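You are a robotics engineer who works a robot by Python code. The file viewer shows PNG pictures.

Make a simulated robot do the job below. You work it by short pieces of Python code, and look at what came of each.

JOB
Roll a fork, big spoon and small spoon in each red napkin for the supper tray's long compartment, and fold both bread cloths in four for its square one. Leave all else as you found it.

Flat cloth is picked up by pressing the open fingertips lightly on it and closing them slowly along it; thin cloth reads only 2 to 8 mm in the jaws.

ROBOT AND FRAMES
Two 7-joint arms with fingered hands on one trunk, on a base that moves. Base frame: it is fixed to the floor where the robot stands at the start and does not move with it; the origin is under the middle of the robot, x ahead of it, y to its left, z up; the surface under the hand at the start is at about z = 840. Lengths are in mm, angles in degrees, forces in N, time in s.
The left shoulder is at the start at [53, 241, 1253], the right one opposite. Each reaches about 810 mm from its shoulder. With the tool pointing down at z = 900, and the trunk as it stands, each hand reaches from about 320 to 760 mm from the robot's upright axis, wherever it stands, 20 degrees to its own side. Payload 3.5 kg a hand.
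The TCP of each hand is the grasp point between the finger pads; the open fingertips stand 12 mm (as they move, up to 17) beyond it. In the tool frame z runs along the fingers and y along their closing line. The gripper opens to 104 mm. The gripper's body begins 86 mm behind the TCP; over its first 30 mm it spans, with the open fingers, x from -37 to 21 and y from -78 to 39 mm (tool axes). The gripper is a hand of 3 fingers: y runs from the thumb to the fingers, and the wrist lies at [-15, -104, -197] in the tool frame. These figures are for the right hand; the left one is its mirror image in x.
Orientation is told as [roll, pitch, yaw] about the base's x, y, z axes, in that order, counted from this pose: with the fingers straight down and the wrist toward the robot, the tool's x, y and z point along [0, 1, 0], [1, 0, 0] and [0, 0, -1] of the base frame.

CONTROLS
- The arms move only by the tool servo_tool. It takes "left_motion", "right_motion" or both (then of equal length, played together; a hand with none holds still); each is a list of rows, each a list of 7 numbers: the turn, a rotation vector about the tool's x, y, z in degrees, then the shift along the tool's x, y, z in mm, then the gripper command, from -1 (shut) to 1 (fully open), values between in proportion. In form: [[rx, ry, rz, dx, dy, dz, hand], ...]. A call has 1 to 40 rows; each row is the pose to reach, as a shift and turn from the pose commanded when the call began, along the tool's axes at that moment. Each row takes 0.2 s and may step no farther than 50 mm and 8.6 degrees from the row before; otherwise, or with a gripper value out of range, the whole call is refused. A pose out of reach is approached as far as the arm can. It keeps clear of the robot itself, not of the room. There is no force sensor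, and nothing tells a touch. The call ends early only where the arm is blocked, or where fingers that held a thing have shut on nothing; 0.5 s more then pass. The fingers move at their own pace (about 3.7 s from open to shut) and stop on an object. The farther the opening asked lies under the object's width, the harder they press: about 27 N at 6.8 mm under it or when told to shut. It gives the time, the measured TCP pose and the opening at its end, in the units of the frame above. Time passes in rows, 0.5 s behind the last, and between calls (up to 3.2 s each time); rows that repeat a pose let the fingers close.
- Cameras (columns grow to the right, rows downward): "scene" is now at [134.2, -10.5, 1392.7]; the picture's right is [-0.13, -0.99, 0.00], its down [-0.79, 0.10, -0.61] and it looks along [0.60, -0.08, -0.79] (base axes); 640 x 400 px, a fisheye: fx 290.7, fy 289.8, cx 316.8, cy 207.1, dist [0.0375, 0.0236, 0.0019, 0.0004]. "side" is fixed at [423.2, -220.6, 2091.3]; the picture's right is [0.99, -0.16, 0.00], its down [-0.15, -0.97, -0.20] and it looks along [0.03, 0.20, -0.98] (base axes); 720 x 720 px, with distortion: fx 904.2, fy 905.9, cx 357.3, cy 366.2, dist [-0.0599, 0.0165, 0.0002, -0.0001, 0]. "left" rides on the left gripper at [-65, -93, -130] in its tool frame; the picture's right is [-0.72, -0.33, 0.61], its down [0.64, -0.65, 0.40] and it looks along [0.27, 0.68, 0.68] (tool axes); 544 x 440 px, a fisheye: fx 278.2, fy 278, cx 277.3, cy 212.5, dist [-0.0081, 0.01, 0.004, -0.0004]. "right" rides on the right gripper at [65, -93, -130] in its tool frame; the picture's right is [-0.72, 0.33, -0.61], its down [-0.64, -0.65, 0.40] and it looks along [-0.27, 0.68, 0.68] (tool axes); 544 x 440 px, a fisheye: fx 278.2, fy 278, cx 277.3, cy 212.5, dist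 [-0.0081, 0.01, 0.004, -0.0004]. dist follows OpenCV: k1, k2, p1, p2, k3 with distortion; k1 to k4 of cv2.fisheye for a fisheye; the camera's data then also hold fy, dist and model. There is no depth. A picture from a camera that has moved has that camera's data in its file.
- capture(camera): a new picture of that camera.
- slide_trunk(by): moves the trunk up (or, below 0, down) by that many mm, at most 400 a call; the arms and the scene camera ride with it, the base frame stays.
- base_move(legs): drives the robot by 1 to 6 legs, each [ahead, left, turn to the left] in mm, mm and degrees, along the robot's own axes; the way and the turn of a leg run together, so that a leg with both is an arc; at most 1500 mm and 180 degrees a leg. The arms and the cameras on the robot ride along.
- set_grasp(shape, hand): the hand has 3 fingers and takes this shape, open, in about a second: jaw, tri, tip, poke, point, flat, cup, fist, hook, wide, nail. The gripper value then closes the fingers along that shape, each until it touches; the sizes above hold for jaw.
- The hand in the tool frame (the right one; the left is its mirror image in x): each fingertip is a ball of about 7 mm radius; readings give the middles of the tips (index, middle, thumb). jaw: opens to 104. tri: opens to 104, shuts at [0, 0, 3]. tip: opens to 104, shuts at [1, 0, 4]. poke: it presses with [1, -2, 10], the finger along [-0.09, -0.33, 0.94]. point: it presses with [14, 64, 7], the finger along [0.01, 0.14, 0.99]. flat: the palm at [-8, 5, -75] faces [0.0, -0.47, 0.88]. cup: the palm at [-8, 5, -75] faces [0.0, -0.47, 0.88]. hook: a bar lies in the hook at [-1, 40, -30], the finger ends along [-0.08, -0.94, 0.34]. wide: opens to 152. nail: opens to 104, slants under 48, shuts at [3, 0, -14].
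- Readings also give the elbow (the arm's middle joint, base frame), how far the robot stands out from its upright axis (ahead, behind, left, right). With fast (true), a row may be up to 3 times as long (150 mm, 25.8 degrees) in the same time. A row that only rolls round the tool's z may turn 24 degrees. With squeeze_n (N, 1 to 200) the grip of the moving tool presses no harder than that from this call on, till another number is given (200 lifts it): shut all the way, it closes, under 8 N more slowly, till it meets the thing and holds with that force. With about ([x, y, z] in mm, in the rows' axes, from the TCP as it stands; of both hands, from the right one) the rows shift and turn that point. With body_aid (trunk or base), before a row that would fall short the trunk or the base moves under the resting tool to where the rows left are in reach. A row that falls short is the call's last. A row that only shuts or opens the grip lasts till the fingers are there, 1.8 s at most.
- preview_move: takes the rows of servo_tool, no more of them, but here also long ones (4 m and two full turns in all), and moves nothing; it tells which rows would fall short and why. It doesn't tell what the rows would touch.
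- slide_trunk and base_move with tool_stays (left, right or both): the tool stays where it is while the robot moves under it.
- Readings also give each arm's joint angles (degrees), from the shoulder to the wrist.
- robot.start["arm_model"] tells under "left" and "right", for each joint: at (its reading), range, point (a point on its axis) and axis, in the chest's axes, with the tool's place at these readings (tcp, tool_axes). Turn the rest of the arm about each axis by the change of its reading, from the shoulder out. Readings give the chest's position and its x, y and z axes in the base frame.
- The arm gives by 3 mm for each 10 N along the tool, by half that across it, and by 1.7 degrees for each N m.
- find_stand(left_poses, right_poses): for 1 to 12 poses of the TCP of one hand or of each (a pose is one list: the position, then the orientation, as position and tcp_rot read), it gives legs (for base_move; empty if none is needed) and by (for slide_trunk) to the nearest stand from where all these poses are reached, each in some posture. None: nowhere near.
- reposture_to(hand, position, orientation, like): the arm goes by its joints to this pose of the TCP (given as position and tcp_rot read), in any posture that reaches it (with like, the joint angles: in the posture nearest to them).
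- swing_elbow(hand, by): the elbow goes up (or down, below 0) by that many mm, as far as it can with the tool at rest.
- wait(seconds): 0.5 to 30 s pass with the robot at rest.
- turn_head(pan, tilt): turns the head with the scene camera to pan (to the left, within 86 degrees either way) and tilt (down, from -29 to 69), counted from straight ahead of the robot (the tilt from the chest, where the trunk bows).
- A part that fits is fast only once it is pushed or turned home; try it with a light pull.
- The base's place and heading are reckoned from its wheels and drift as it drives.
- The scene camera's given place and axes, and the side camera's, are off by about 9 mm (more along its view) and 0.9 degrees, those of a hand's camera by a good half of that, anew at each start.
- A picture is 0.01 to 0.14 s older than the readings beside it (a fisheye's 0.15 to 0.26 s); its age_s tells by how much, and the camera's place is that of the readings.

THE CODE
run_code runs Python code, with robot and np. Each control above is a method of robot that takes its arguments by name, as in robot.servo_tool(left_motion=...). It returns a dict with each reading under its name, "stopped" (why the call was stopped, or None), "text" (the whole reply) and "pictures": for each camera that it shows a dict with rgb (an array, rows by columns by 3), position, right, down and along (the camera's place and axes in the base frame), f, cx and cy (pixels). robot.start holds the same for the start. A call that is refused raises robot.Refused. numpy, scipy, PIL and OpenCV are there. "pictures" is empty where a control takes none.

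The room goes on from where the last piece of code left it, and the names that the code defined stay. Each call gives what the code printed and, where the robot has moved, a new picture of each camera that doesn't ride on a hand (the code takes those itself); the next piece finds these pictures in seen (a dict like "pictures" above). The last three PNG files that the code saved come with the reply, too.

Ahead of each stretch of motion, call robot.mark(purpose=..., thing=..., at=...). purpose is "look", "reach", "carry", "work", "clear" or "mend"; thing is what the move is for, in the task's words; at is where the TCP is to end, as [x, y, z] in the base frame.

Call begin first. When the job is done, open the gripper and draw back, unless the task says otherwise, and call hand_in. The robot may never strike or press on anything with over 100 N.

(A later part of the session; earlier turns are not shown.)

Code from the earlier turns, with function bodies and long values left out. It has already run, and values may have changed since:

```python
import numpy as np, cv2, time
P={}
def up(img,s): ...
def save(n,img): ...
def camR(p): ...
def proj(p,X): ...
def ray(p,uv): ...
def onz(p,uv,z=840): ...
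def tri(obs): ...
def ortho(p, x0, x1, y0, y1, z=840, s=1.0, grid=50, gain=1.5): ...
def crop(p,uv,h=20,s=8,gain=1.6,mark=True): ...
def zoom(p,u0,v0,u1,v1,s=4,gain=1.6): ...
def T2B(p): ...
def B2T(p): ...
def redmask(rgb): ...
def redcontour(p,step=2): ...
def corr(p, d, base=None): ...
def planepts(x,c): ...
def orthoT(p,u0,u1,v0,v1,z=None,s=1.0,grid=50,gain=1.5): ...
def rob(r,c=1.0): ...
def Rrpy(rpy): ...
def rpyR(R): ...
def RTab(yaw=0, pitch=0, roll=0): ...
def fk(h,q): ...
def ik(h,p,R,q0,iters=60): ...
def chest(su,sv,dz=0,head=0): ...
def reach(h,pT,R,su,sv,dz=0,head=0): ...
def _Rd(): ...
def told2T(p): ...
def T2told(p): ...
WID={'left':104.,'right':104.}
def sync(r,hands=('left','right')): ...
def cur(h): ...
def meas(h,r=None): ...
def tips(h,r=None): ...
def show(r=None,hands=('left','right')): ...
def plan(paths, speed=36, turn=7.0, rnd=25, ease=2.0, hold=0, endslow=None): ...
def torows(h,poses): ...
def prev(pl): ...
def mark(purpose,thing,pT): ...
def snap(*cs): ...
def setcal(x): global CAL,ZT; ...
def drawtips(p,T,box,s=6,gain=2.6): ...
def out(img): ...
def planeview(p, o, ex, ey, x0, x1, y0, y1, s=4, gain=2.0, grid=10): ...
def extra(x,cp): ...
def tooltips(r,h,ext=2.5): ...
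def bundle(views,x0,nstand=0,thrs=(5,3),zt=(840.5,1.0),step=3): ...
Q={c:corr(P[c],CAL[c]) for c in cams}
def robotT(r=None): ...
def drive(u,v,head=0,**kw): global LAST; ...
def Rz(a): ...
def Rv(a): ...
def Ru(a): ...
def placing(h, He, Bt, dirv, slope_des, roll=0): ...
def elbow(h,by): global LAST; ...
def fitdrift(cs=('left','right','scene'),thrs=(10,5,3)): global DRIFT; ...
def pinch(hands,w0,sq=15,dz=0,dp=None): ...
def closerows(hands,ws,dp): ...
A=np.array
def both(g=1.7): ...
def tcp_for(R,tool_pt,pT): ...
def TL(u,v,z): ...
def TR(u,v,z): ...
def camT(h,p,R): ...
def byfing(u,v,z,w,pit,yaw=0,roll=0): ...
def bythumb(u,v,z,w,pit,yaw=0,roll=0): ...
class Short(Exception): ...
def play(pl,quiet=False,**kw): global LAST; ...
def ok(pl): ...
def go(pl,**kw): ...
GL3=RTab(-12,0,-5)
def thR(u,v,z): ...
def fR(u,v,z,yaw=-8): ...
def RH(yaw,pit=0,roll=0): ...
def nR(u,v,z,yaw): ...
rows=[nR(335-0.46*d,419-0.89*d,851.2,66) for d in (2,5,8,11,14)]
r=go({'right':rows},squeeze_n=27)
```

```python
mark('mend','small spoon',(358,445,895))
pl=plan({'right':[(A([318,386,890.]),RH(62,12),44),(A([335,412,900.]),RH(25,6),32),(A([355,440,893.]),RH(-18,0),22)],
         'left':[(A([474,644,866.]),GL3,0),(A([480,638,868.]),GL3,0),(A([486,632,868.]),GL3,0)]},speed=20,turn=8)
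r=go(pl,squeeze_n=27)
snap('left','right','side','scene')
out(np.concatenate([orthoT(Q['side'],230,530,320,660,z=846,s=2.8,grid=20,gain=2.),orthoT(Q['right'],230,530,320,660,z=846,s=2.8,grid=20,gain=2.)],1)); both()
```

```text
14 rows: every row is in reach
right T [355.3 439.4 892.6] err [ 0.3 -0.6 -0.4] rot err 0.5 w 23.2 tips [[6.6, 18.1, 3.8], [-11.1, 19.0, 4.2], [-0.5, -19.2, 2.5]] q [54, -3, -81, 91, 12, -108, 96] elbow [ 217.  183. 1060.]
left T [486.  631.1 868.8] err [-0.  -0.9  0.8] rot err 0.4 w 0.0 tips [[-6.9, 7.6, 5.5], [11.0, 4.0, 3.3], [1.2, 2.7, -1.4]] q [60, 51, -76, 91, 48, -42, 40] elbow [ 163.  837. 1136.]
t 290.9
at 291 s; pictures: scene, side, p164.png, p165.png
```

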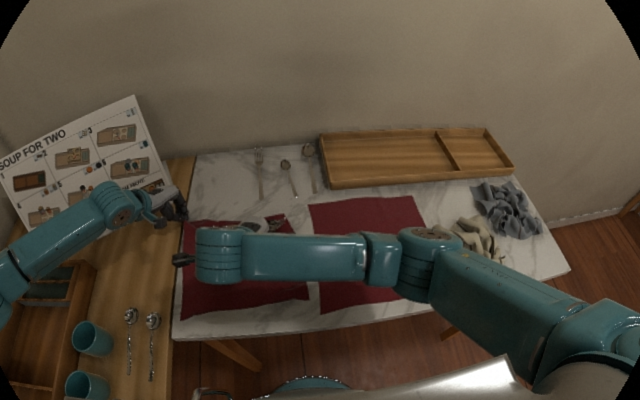

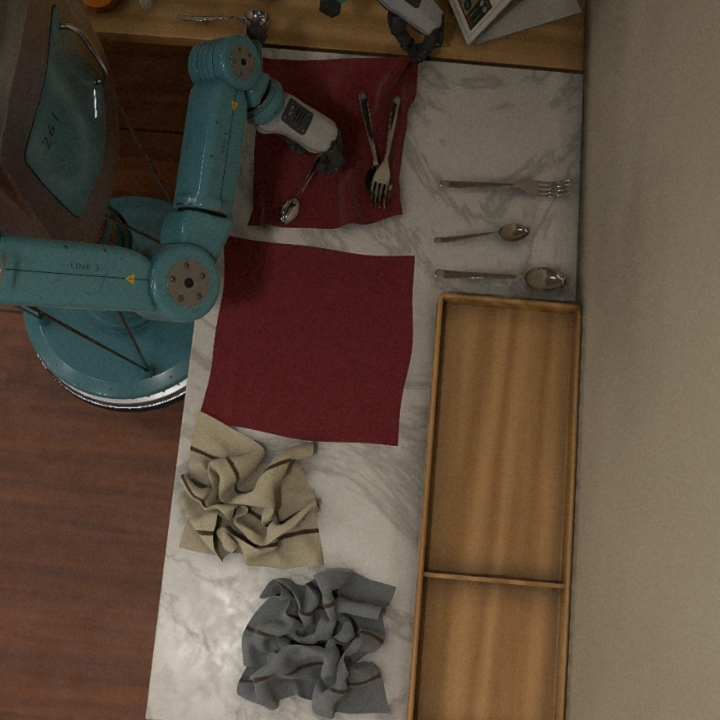

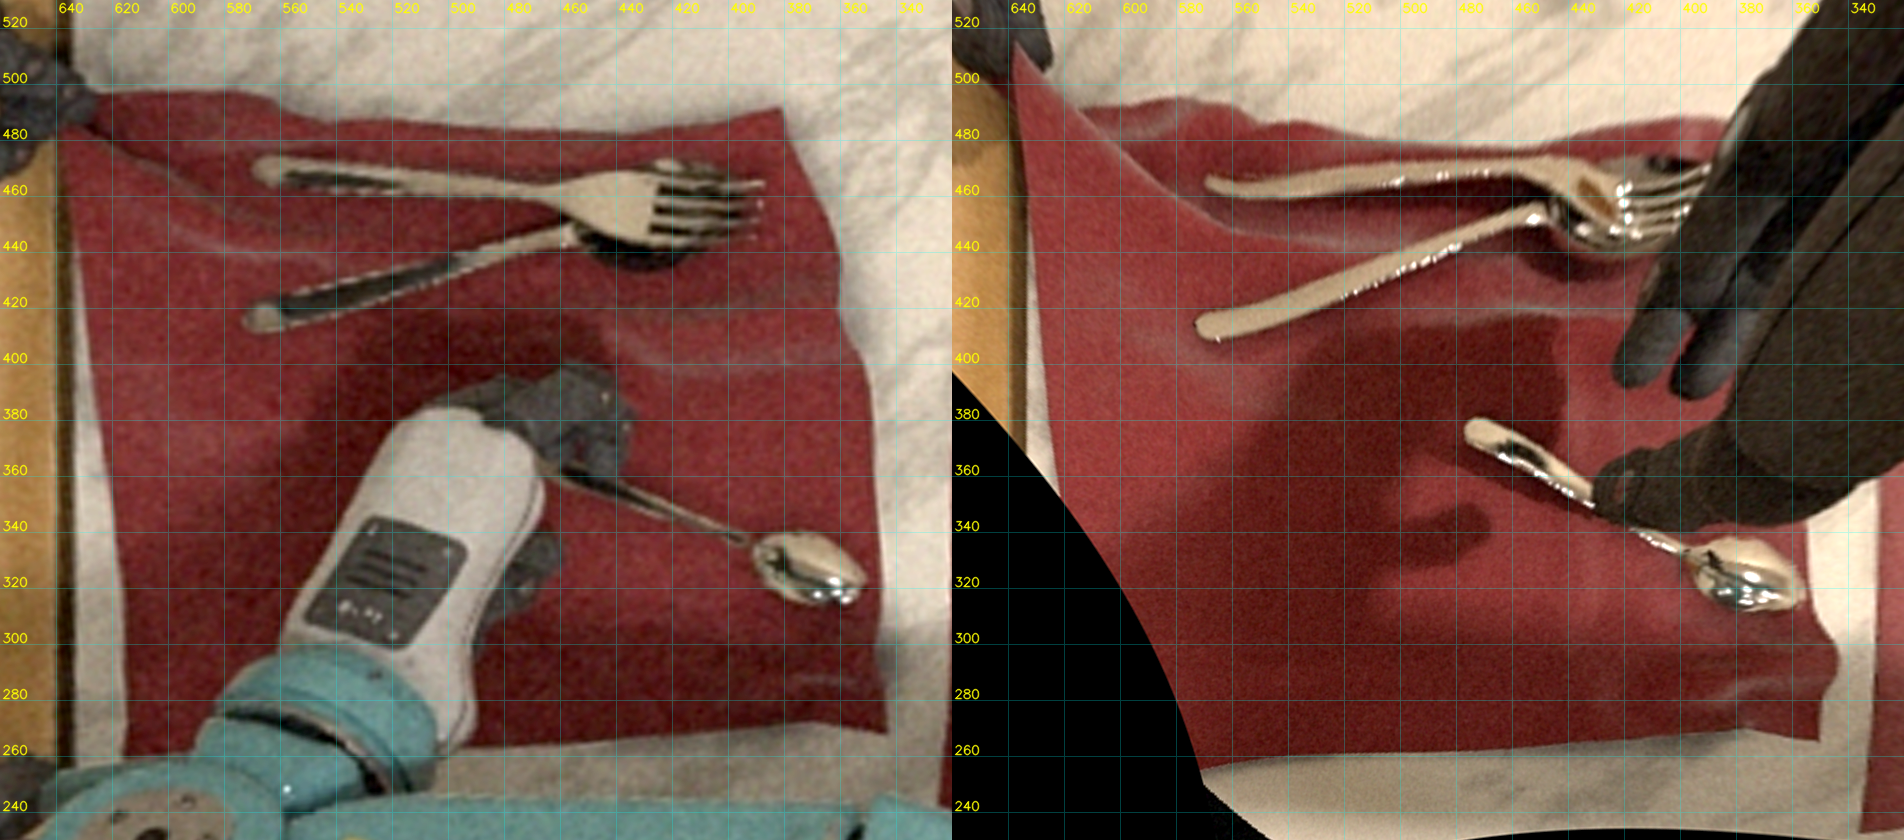

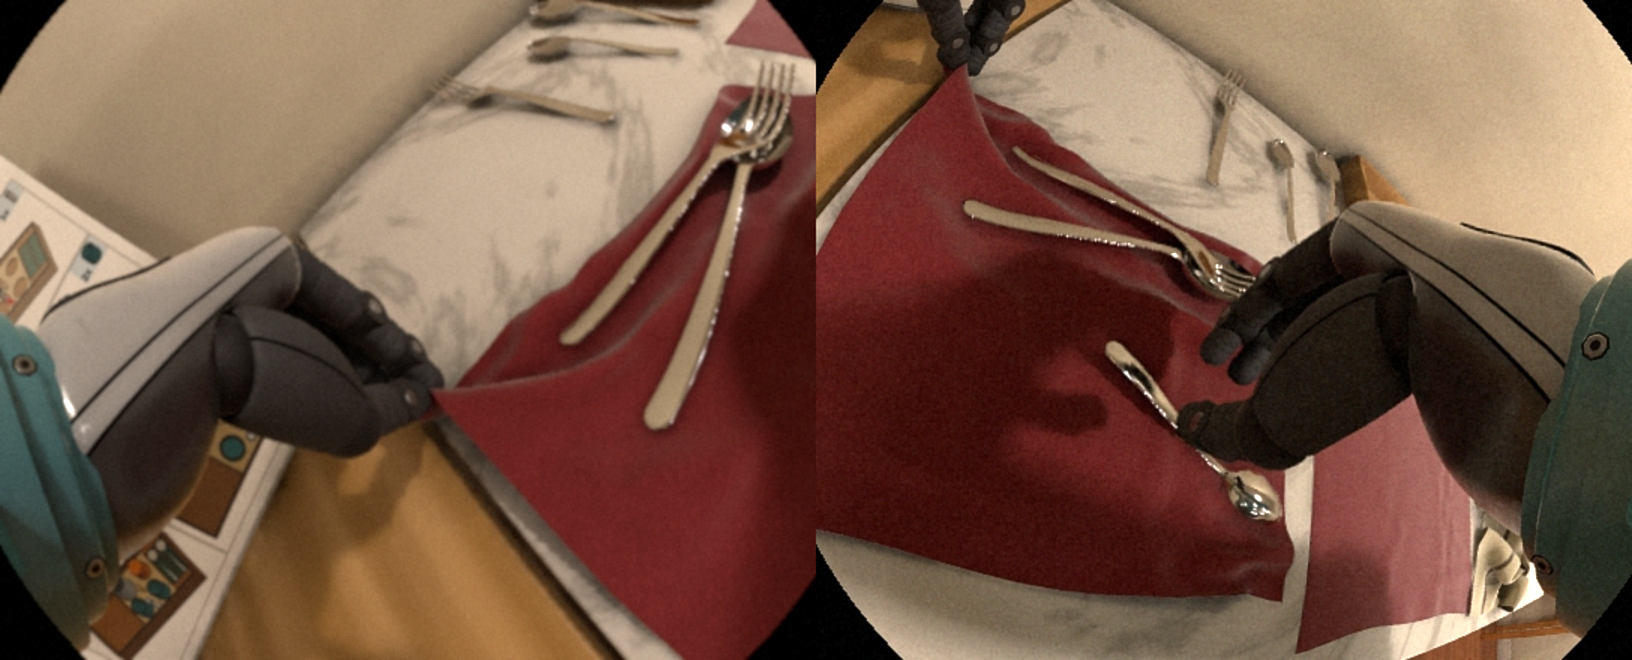

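```python
RS=RTab(-22,0,0)
mark('mend','small spoon',(353.5,439,854.5))
pl=plan({'right':[(A([353.5,439,872.]),RS,20)]},speed=12)
pl['right']+=[(A([353.3,439.3,z]),RS,20) for z in (864,858,855.2)]
r=go(pl,squeeze_n=8); print(tips('right'))
snap('right'); a=zoom(Q['right'],170,170,370,370,s=4,gain=2.2)
r=play({'right':[(A([353.3,439.3,855.2]),RS,w) for w in (16,13,0,0,0)]},squeeze_n=8)
r=play({'right':[(A([353.3,439.3,z]),RS,0) for z in (859,865,872,878)]},squeeze_n=8)
snap('right','left'); out(np.concatenate([a,zoom(Q['right'],170,170,370,370,s=4,gain=2.2)],1))
```

```text
7 rows: every row is in reach
right T [353.9 439.1 854.6] err [ 0.6 -0.2 -0.6] rot err 0.6 w 22.0 tips [[5.3, 17.0, 4.2], [-11.0, 18.0, 4.4], [0.3, -17.9, 3.3]] q [56, -4, -88, 85, 15, -103, 105] elbow [ 219.  188. 1065.]
t 292.5
[[371.65287074 437.54234593 850.33343754]
 [366.37046546 422.08859364 850.24549176]
 [337.48204383 446.21315792 851.32923245]]
right T [353.9 439.2 854.9] err [ 0.6 -0.1 -0.3] rot err 0.4 w 0.0 tips [[6.2, 5.0, 4.6], [-10.8, 4.1, 3.6], [0.3, -4.7, 2.5]] q [56, -4, -88, 85, 15, -103, 105] elbow [ 219.  188. 1064.]
t 295.6
STOPPED: stopped in row 4 (right hand): the held thing left the tool; the commanded pose is now the measured one
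right T [353.6 439.4 877. ] err [ 0.3  0.1 -1. ] rot err 0.5 w 0.0 tips [[6.2, 5.0, 4.6], [-10.8, 4.1, 3.6], [-1.4, -2.6, 2.0]] q [59, -4, -88, 88, 19, -106, 106] elbow [ 230.  187. 1077.]
t 296.8
STOPPED stopped in row 4 (right hand): the held thing left the tool; the commanded pose is now the measured one []
Traceback (most recent call last):
  File "code132", line 8, in <module>
    r=play({'right':[(A([353.3,439.3,z]),RS,0) for z in (859,865,872,878)]},squeeze_n=8)
  File "code106", line 12, in play
    show(r,tuple(pl)); print('STOPPED',r['stopped'],short); sync(r,tuple(pl)); raise Short()
                                                                               ^^^^^^^^^^^^^
Short
at 297 s; pictures: scene, side
```

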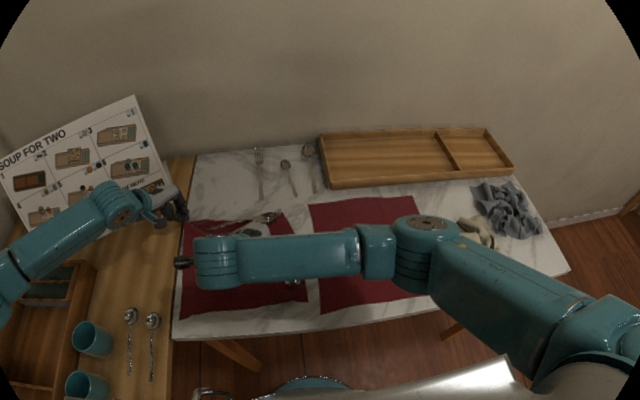

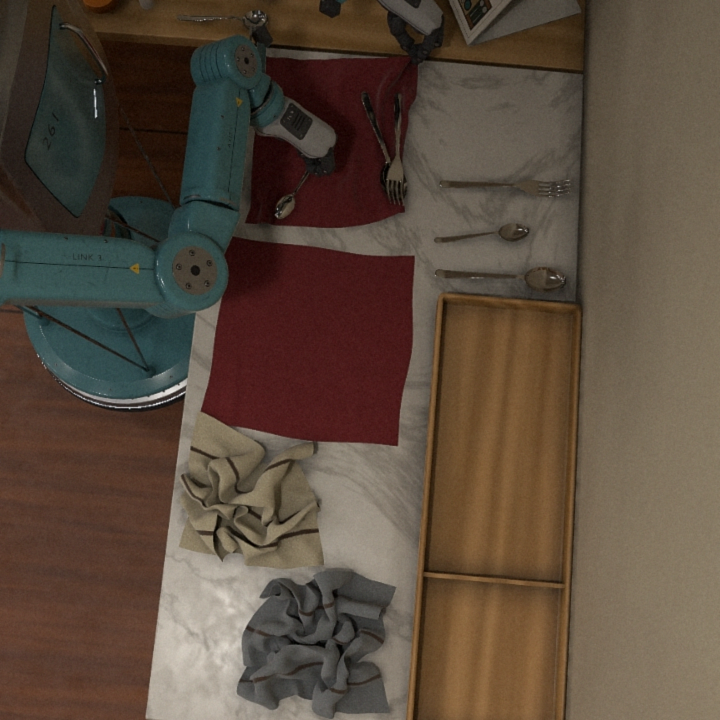

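```python
print(cur('left'),cur('right'),WID)
```

```text
(array([486., 632., 868.]), array([[ 0.44526586,  0.89513245, -0.02182206],
       [ 0.89133077, -0.44543185, -0.08437963],
       [-0.08525118,  0.0181207 , -0.9961947 ]]), 0) (array([353.56710209, 439.35303006, 877.        ]), array([[ 0.60014503,  0.79987833, -0.00453845],
       [ 0.79987407, -0.60015965, -0.00314068],
       [-0.00523596, -0.00174533, -0.99998477]]), 0) {'left': 0, 'right': 0}
at 297 s; pictures: none, as the robot has not moved
```

```python
snap('side','scene','left','right')
out(orthoT(Q['side'],200,760,250,680,s=2))
out(orthoT(Q['scene'],200,760,250,680,s=2))
both()
```

```text
at 297 s; pictures: p166.png, p167.png, p168.png
```

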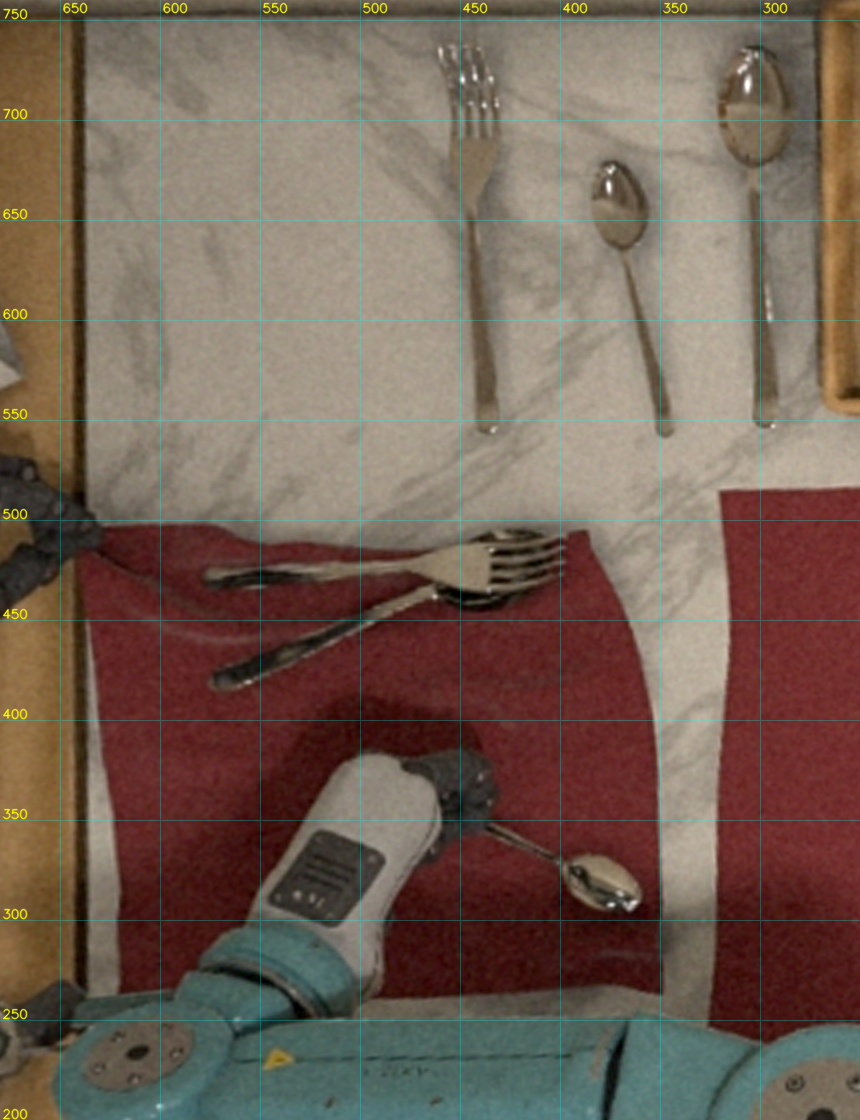

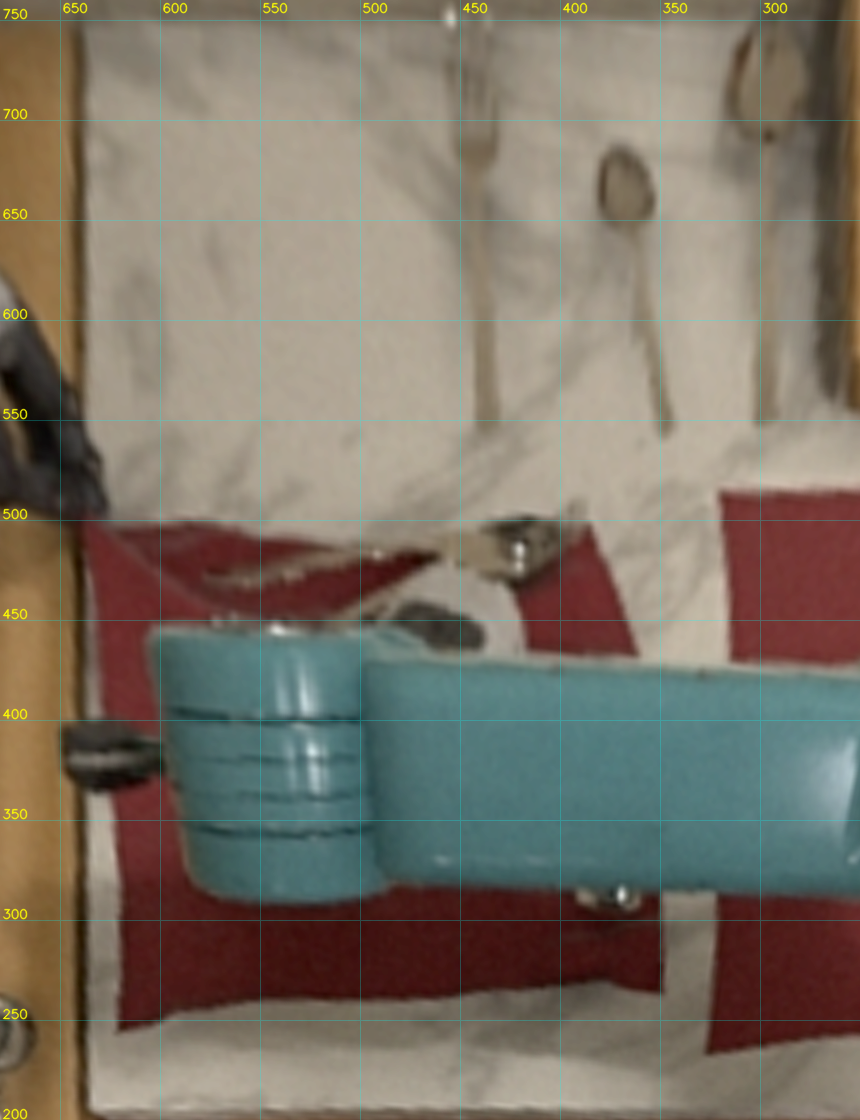

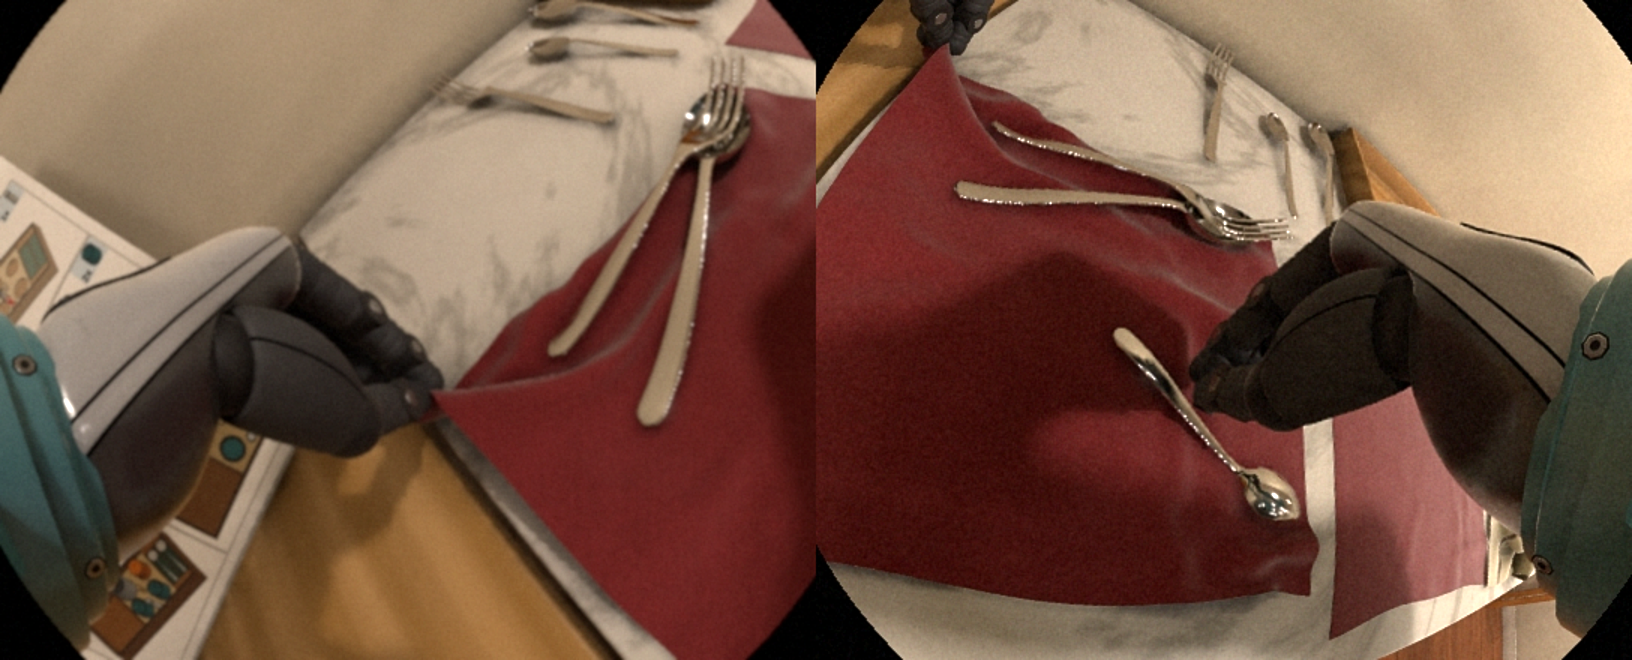

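```python
out(orthoT(Q['left'],380,540,360,640,z=850,s=4,grid=20))
out(orthoT(Q['right'],280,540,330,640,z=846,s=3.5,grid=20,gain=1.9))
out(orthoT(Q['side'],280,540,330,640,z=848,s=3.5,grid=20,gain=1.9))
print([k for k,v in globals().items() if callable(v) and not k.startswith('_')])
```

```text
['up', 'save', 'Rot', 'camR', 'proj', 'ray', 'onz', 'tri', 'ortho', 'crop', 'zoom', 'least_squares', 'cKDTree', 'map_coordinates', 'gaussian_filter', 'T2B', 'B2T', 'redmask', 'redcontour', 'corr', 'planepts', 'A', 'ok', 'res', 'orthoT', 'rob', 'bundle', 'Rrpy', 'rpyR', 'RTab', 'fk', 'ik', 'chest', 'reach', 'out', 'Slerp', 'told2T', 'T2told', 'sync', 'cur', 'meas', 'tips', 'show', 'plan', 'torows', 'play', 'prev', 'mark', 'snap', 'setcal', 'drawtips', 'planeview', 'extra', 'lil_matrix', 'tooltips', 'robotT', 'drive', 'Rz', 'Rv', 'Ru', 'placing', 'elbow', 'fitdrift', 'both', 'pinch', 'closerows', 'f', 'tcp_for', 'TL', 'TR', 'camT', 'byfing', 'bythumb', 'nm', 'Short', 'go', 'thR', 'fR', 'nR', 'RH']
at 297 s; pictures: p169.png, p170.png, p171.png
```

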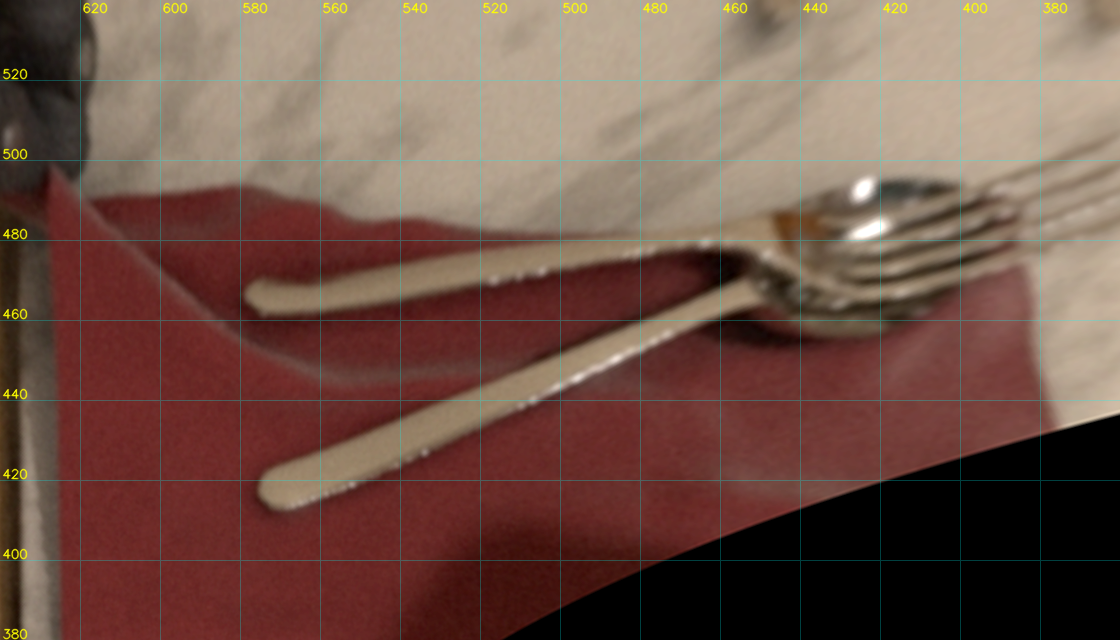

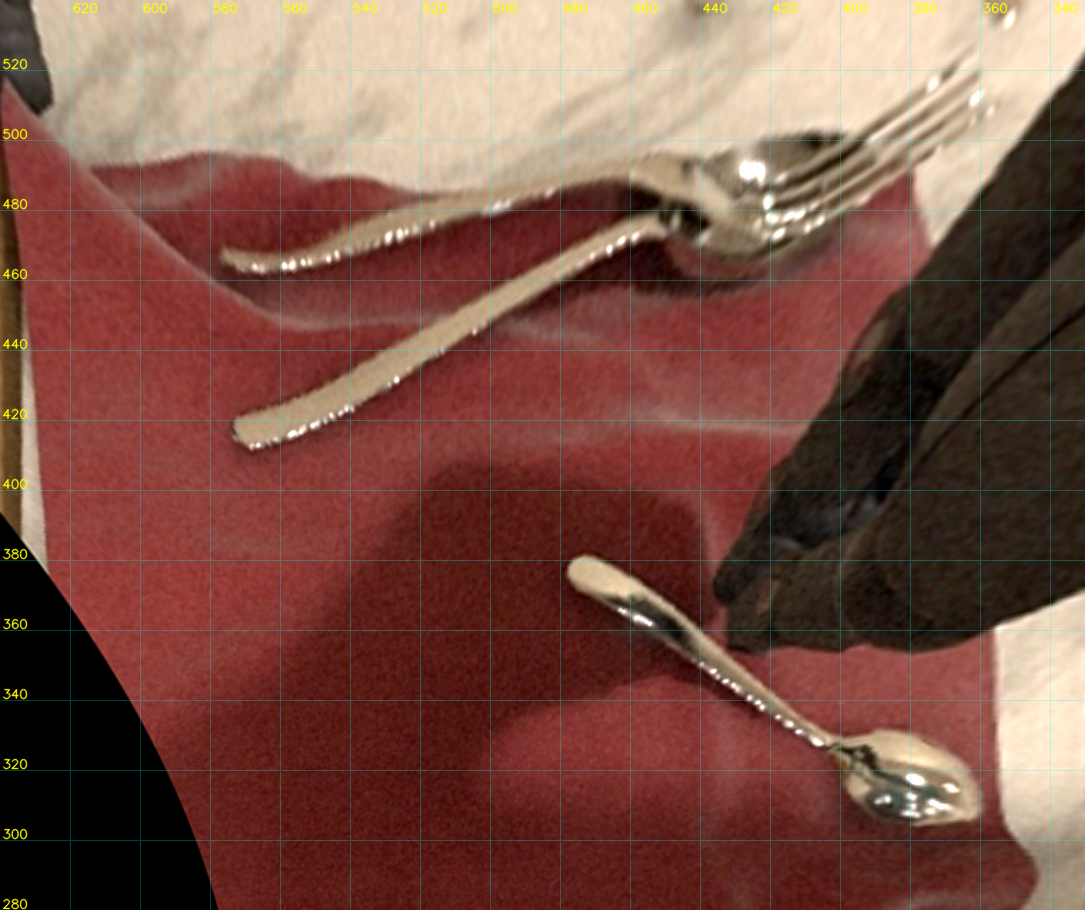

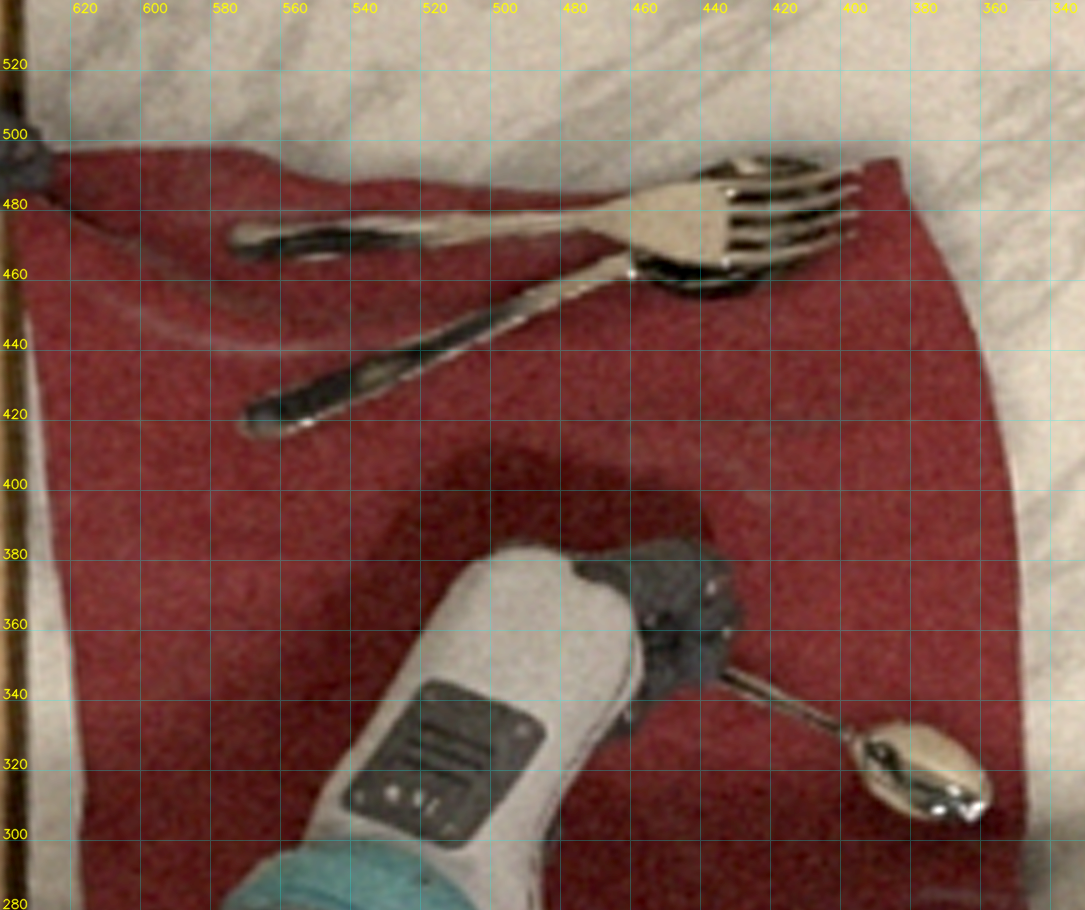

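```python
def triT(obs):
    # obs: list of (cam, u,v,z) ortho-picked points -> 3D
    Ms=np.zeros((3,3));b=np.zeros(3)
    rs=[]
    for c,u,v,z in obs:
        o=B2T(Q[c]['position']); d=A([u,v,z],float)-o; d/=np.linalg.norm(d); M=np.eye(3)-np.outer(d,d); Ms+=M;b+=M@o; rs.append((M,o))
    p=np.linalg.solve(Ms,b); return p.round(1),[round(float(np.linalg.norm(M@(p-o))),1) for M,o in rs]
print('fork neck',triT([('left',481,460,850),('right',492,456,846),('side',478,472,848)]))
print('spoon neck',triT([('left',467,452,850),('right',476,450,846),('side',464,461,848)]))
print('fork end',triT([('left',466,579,850),('right',467,576,846),('side',471,574,848)]))
print('spoon end',triT([('left',417,575,850),('right',416,573,846),('side',419,571,848)]))
print('bowl far rim',triT([('left',495.5,418,850),('right',503,408,846),('side',495.5,420,848)]))
print('sm end',triT([('right',379,478,846),('left',379,478,846)]))
out(zoom(P['right'],80,40,340,200,5,1.8)); out(zoom(P['left'],300,20,544,300,4,1.6))
```

```text
fork neck (array([476.7, 465. , 858.1]), [1.8, 3.2, 2.4])
spoon neck (array([463.8, 456.6, 856.1]), [0.9, 1.3, 0.6])
fork end (array([471.1, 577.5, 841.8]), [0.6, 0.6, 0.1])
spoon end (array([418.8, 574. , 842.5]), [0.0, 0.1, 0.0])
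bowl far rim (array([494.8, 416.6, 851.9]), [2.4, 3.6, 1.7])
sm end (array([379., 478., 846.]), [0.0, 0.0])
at 297 s; pictures: p172.png, p173.png
```

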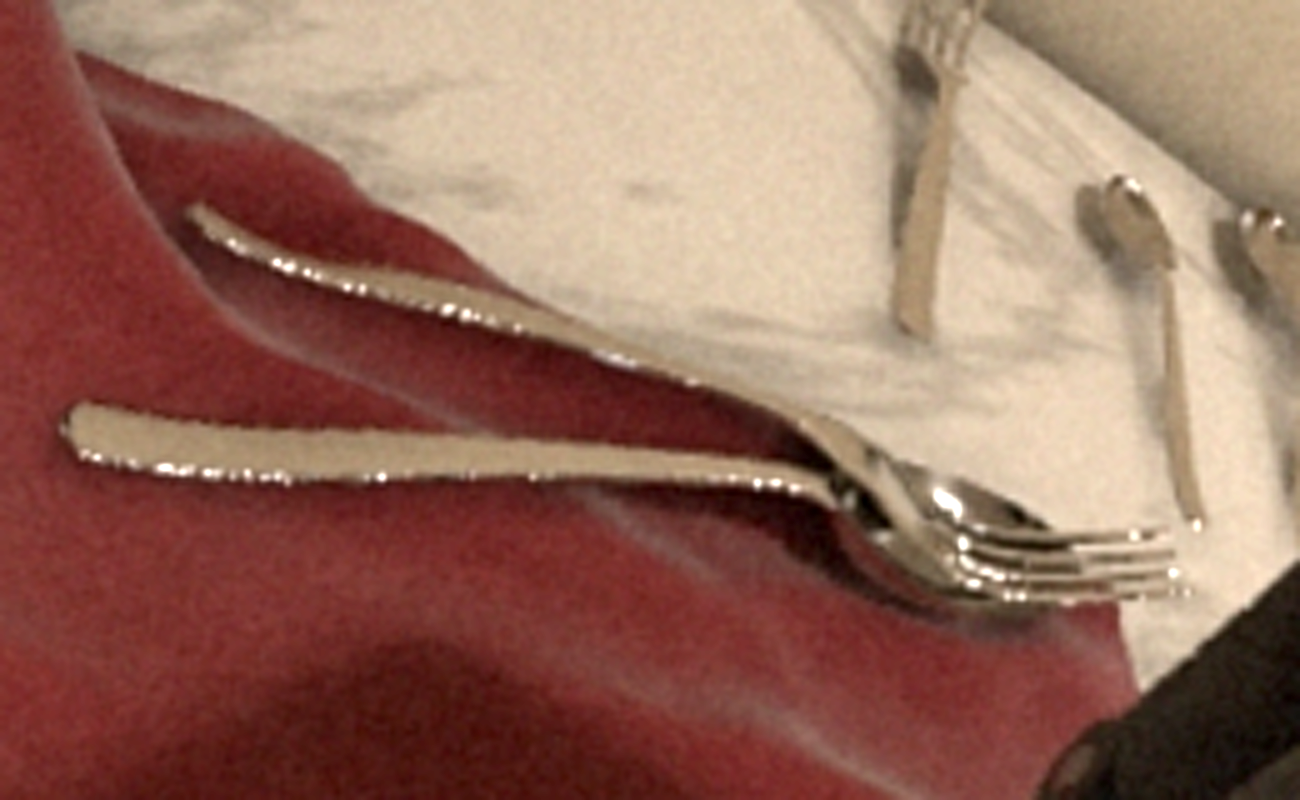

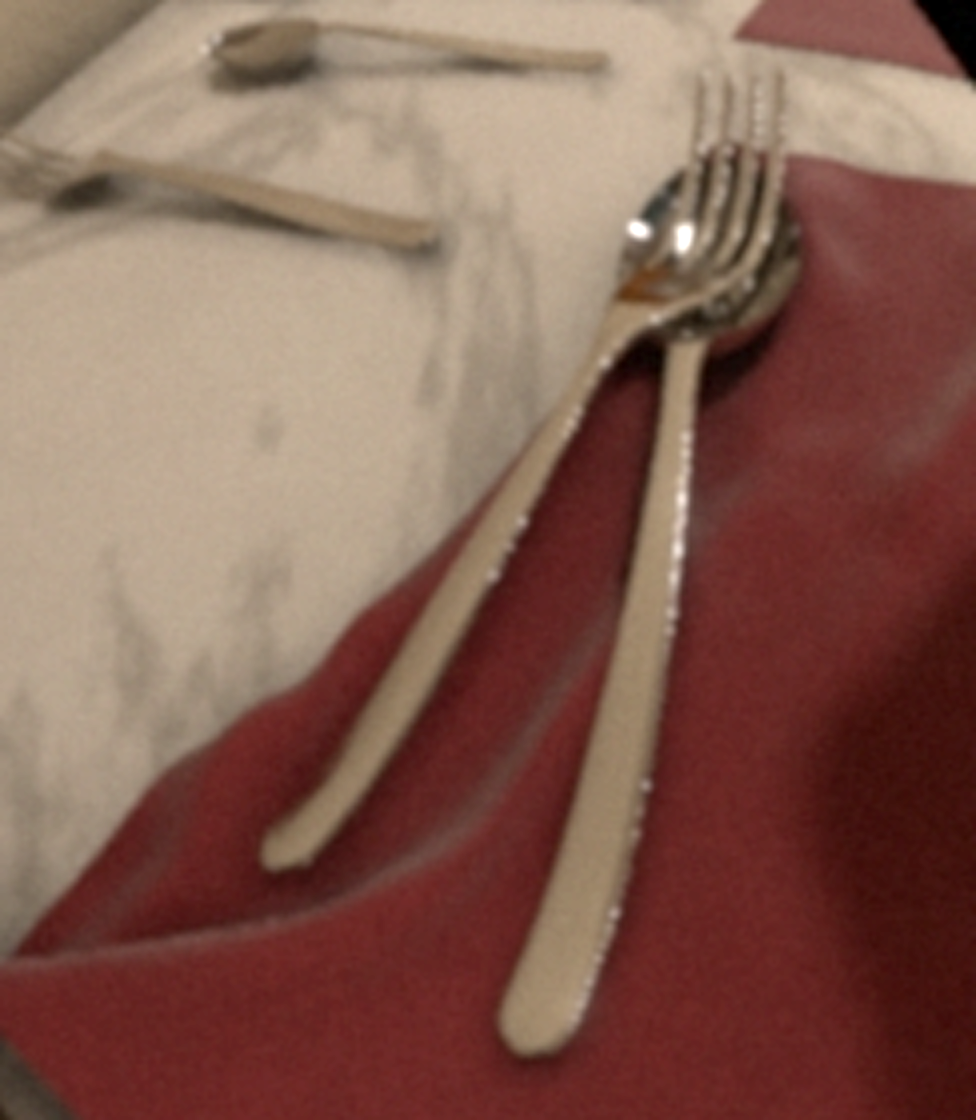

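```python
out(zoom(P['left'],250,110,460,330,5,2.6)); out(zoom(P['right'],40,10,240,150,6,2.3)); 
out(orthoT(Q['side'],400,540,480,680,z=848,s=5,grid=1000,gain=2.6))
```

```text
at 297 s; pictures: p174.png, p175.png, p176.png
```

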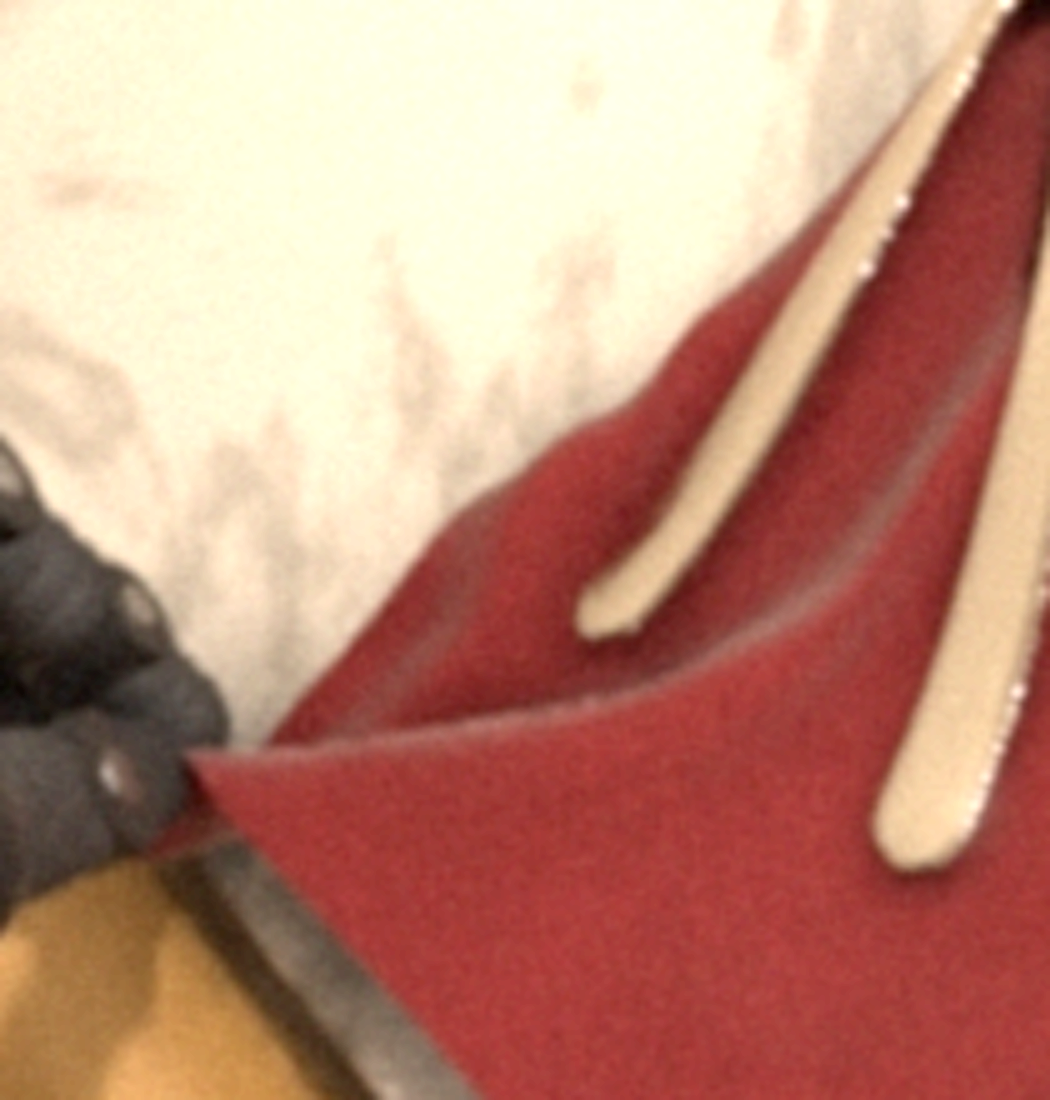

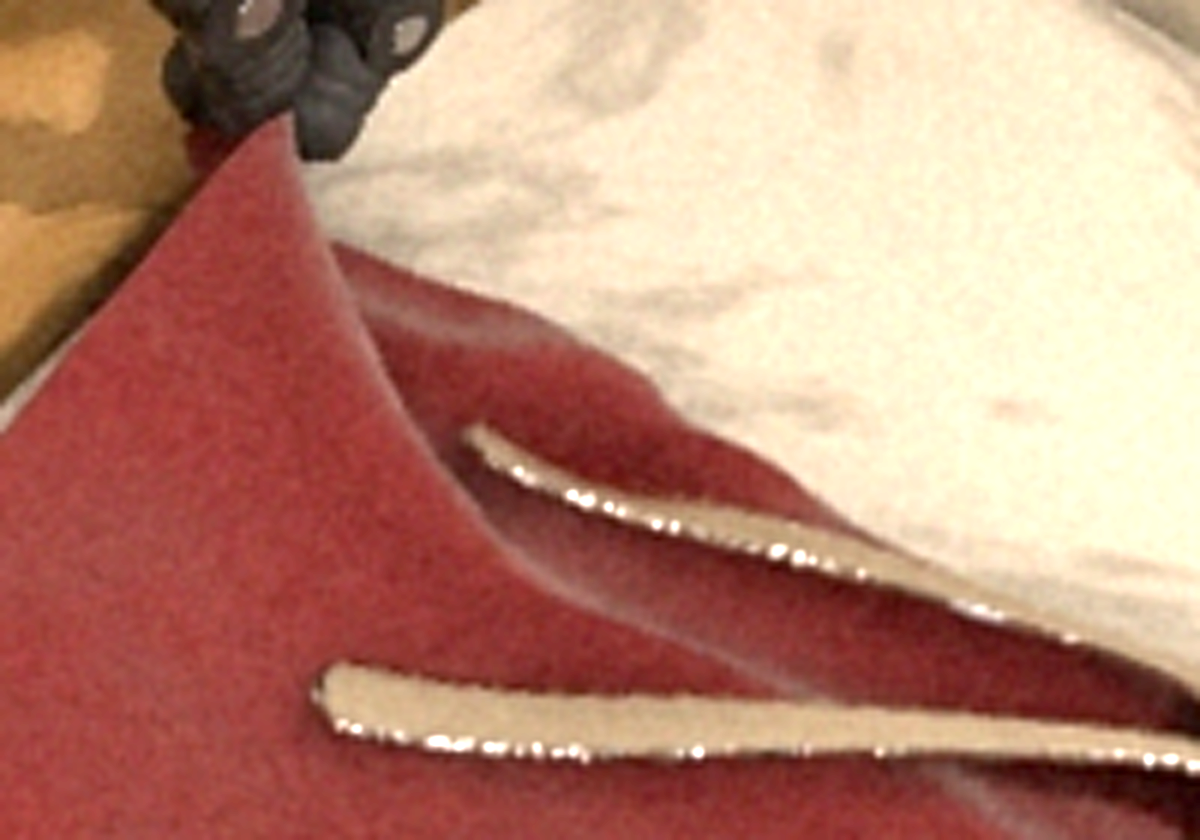

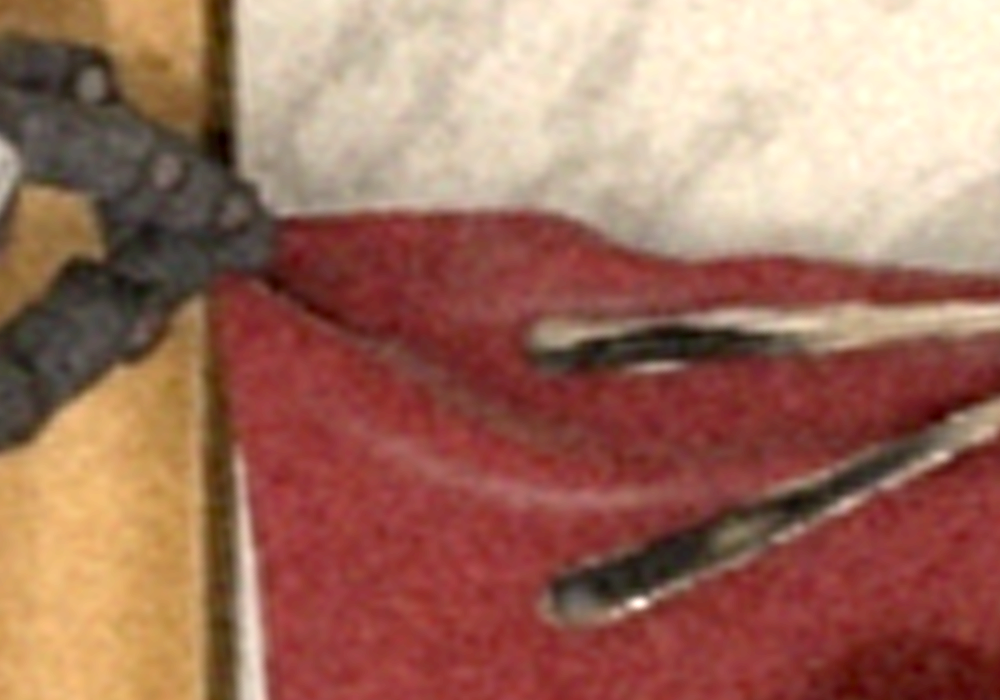

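```python
out(orthoT(Q['side'],295,385,345,490,z=848,s=8,grid=10,gain=1.9))
out(orthoT(Q['right'],295,385,345,490,z=848,s=8,grid=10,gain=1.9))
print(B2T(Q['right']['position']),B2T(Q['side']['position']),B2T(Q['left']['position']))
print(proj(Q['left'],T2B(A([370,478,855.]))))
```

```text
[ 287.29486444  531.80743307 1005.72700655] [ 461.92274457 -111.1783441  2097.24001686] [ 379.41075495  595.35962514 1000.45242591]
[585.16950888 189.95235518]
at 297 s; pictures: p177.png, p178.png
```

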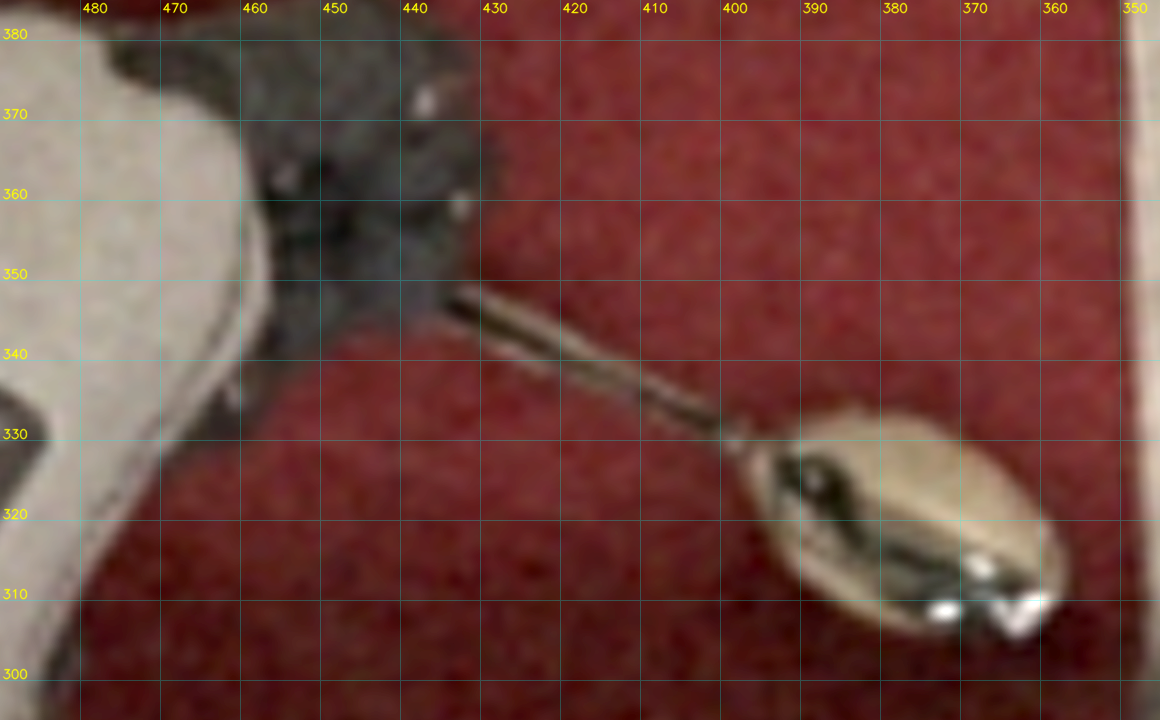

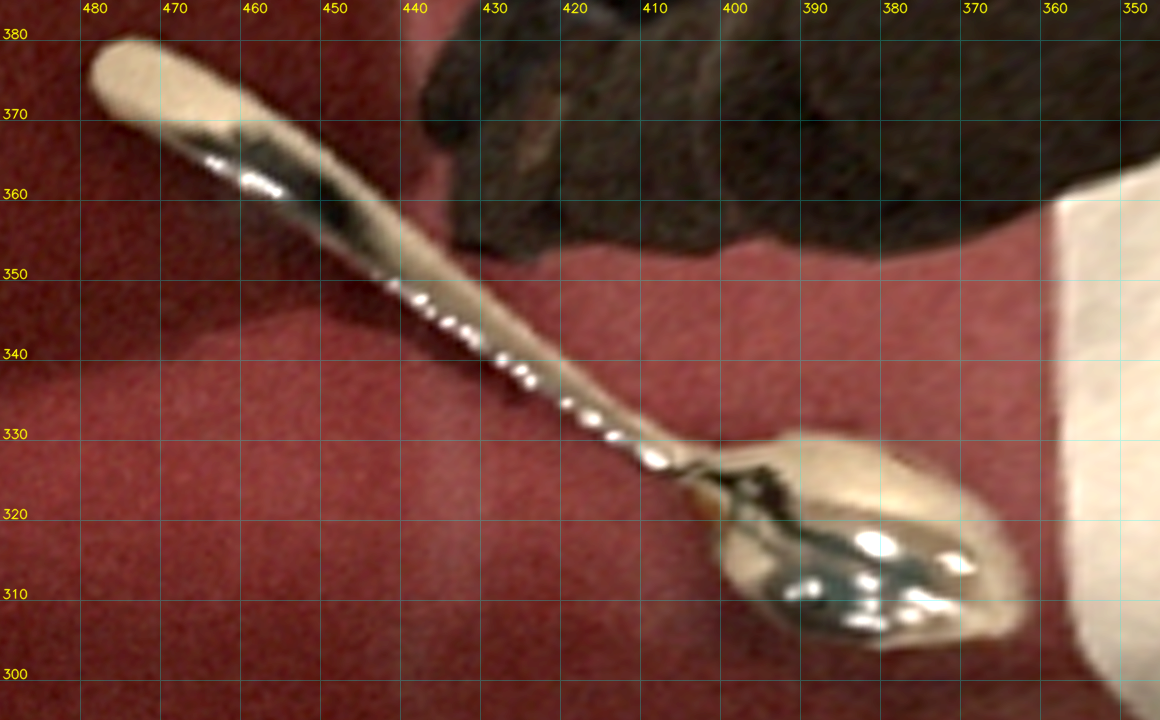

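```python
Rs=RTab(-25,0,0)
g=A([358.5,462.,860.5])
mark('mend','small spoon',g)
pL,RL_,_=cur('left')
pl=plan({'right':[(g+[0,0,16],Rs,24),(g,Rs,24)],'left':[(A([488,631,862.]),RL_,0),(A([489,630,857.]),RL_,0)]},speed=[30,10])
go(pl); snap('right','left','side'); both(); print(tips('right').round(1))
out(zoom(P['right'],170,160,370,380,4,2.0))
```

```text
8 rows: every row is in reach
right T [358.6 462.1 860.7] err [0.1 0.1 0.2] rot err 0.2 w 24.2 tips [[6.1, 19.5, 4.1], [-10.6, 19.5, 3.7], [0.2, -20.1, 3.4]] q [58, -10, -88, 78, 17, -103, 108] elbow [ 220.  216. 1074.]
left T [489.  628.9 857.3] err [-0.  -1.1  0.3] rot err 0.4 w 0.0 tips [[-6.9, 7.6, 5.5], [11.0, 4.0, 3.3], [1.2, 2.7, -1.4]] q [59, 50, -76, 89, 47, -41, 40] elbow [ 166.  831. 1130.]
t 298.8
[[378.8 459.4 856.6]
 [371.8 444.2 857. ]
 [340.4 470.7 857.3]]
at 299 s; pictures: scene, side, p179.png, p180.png
```

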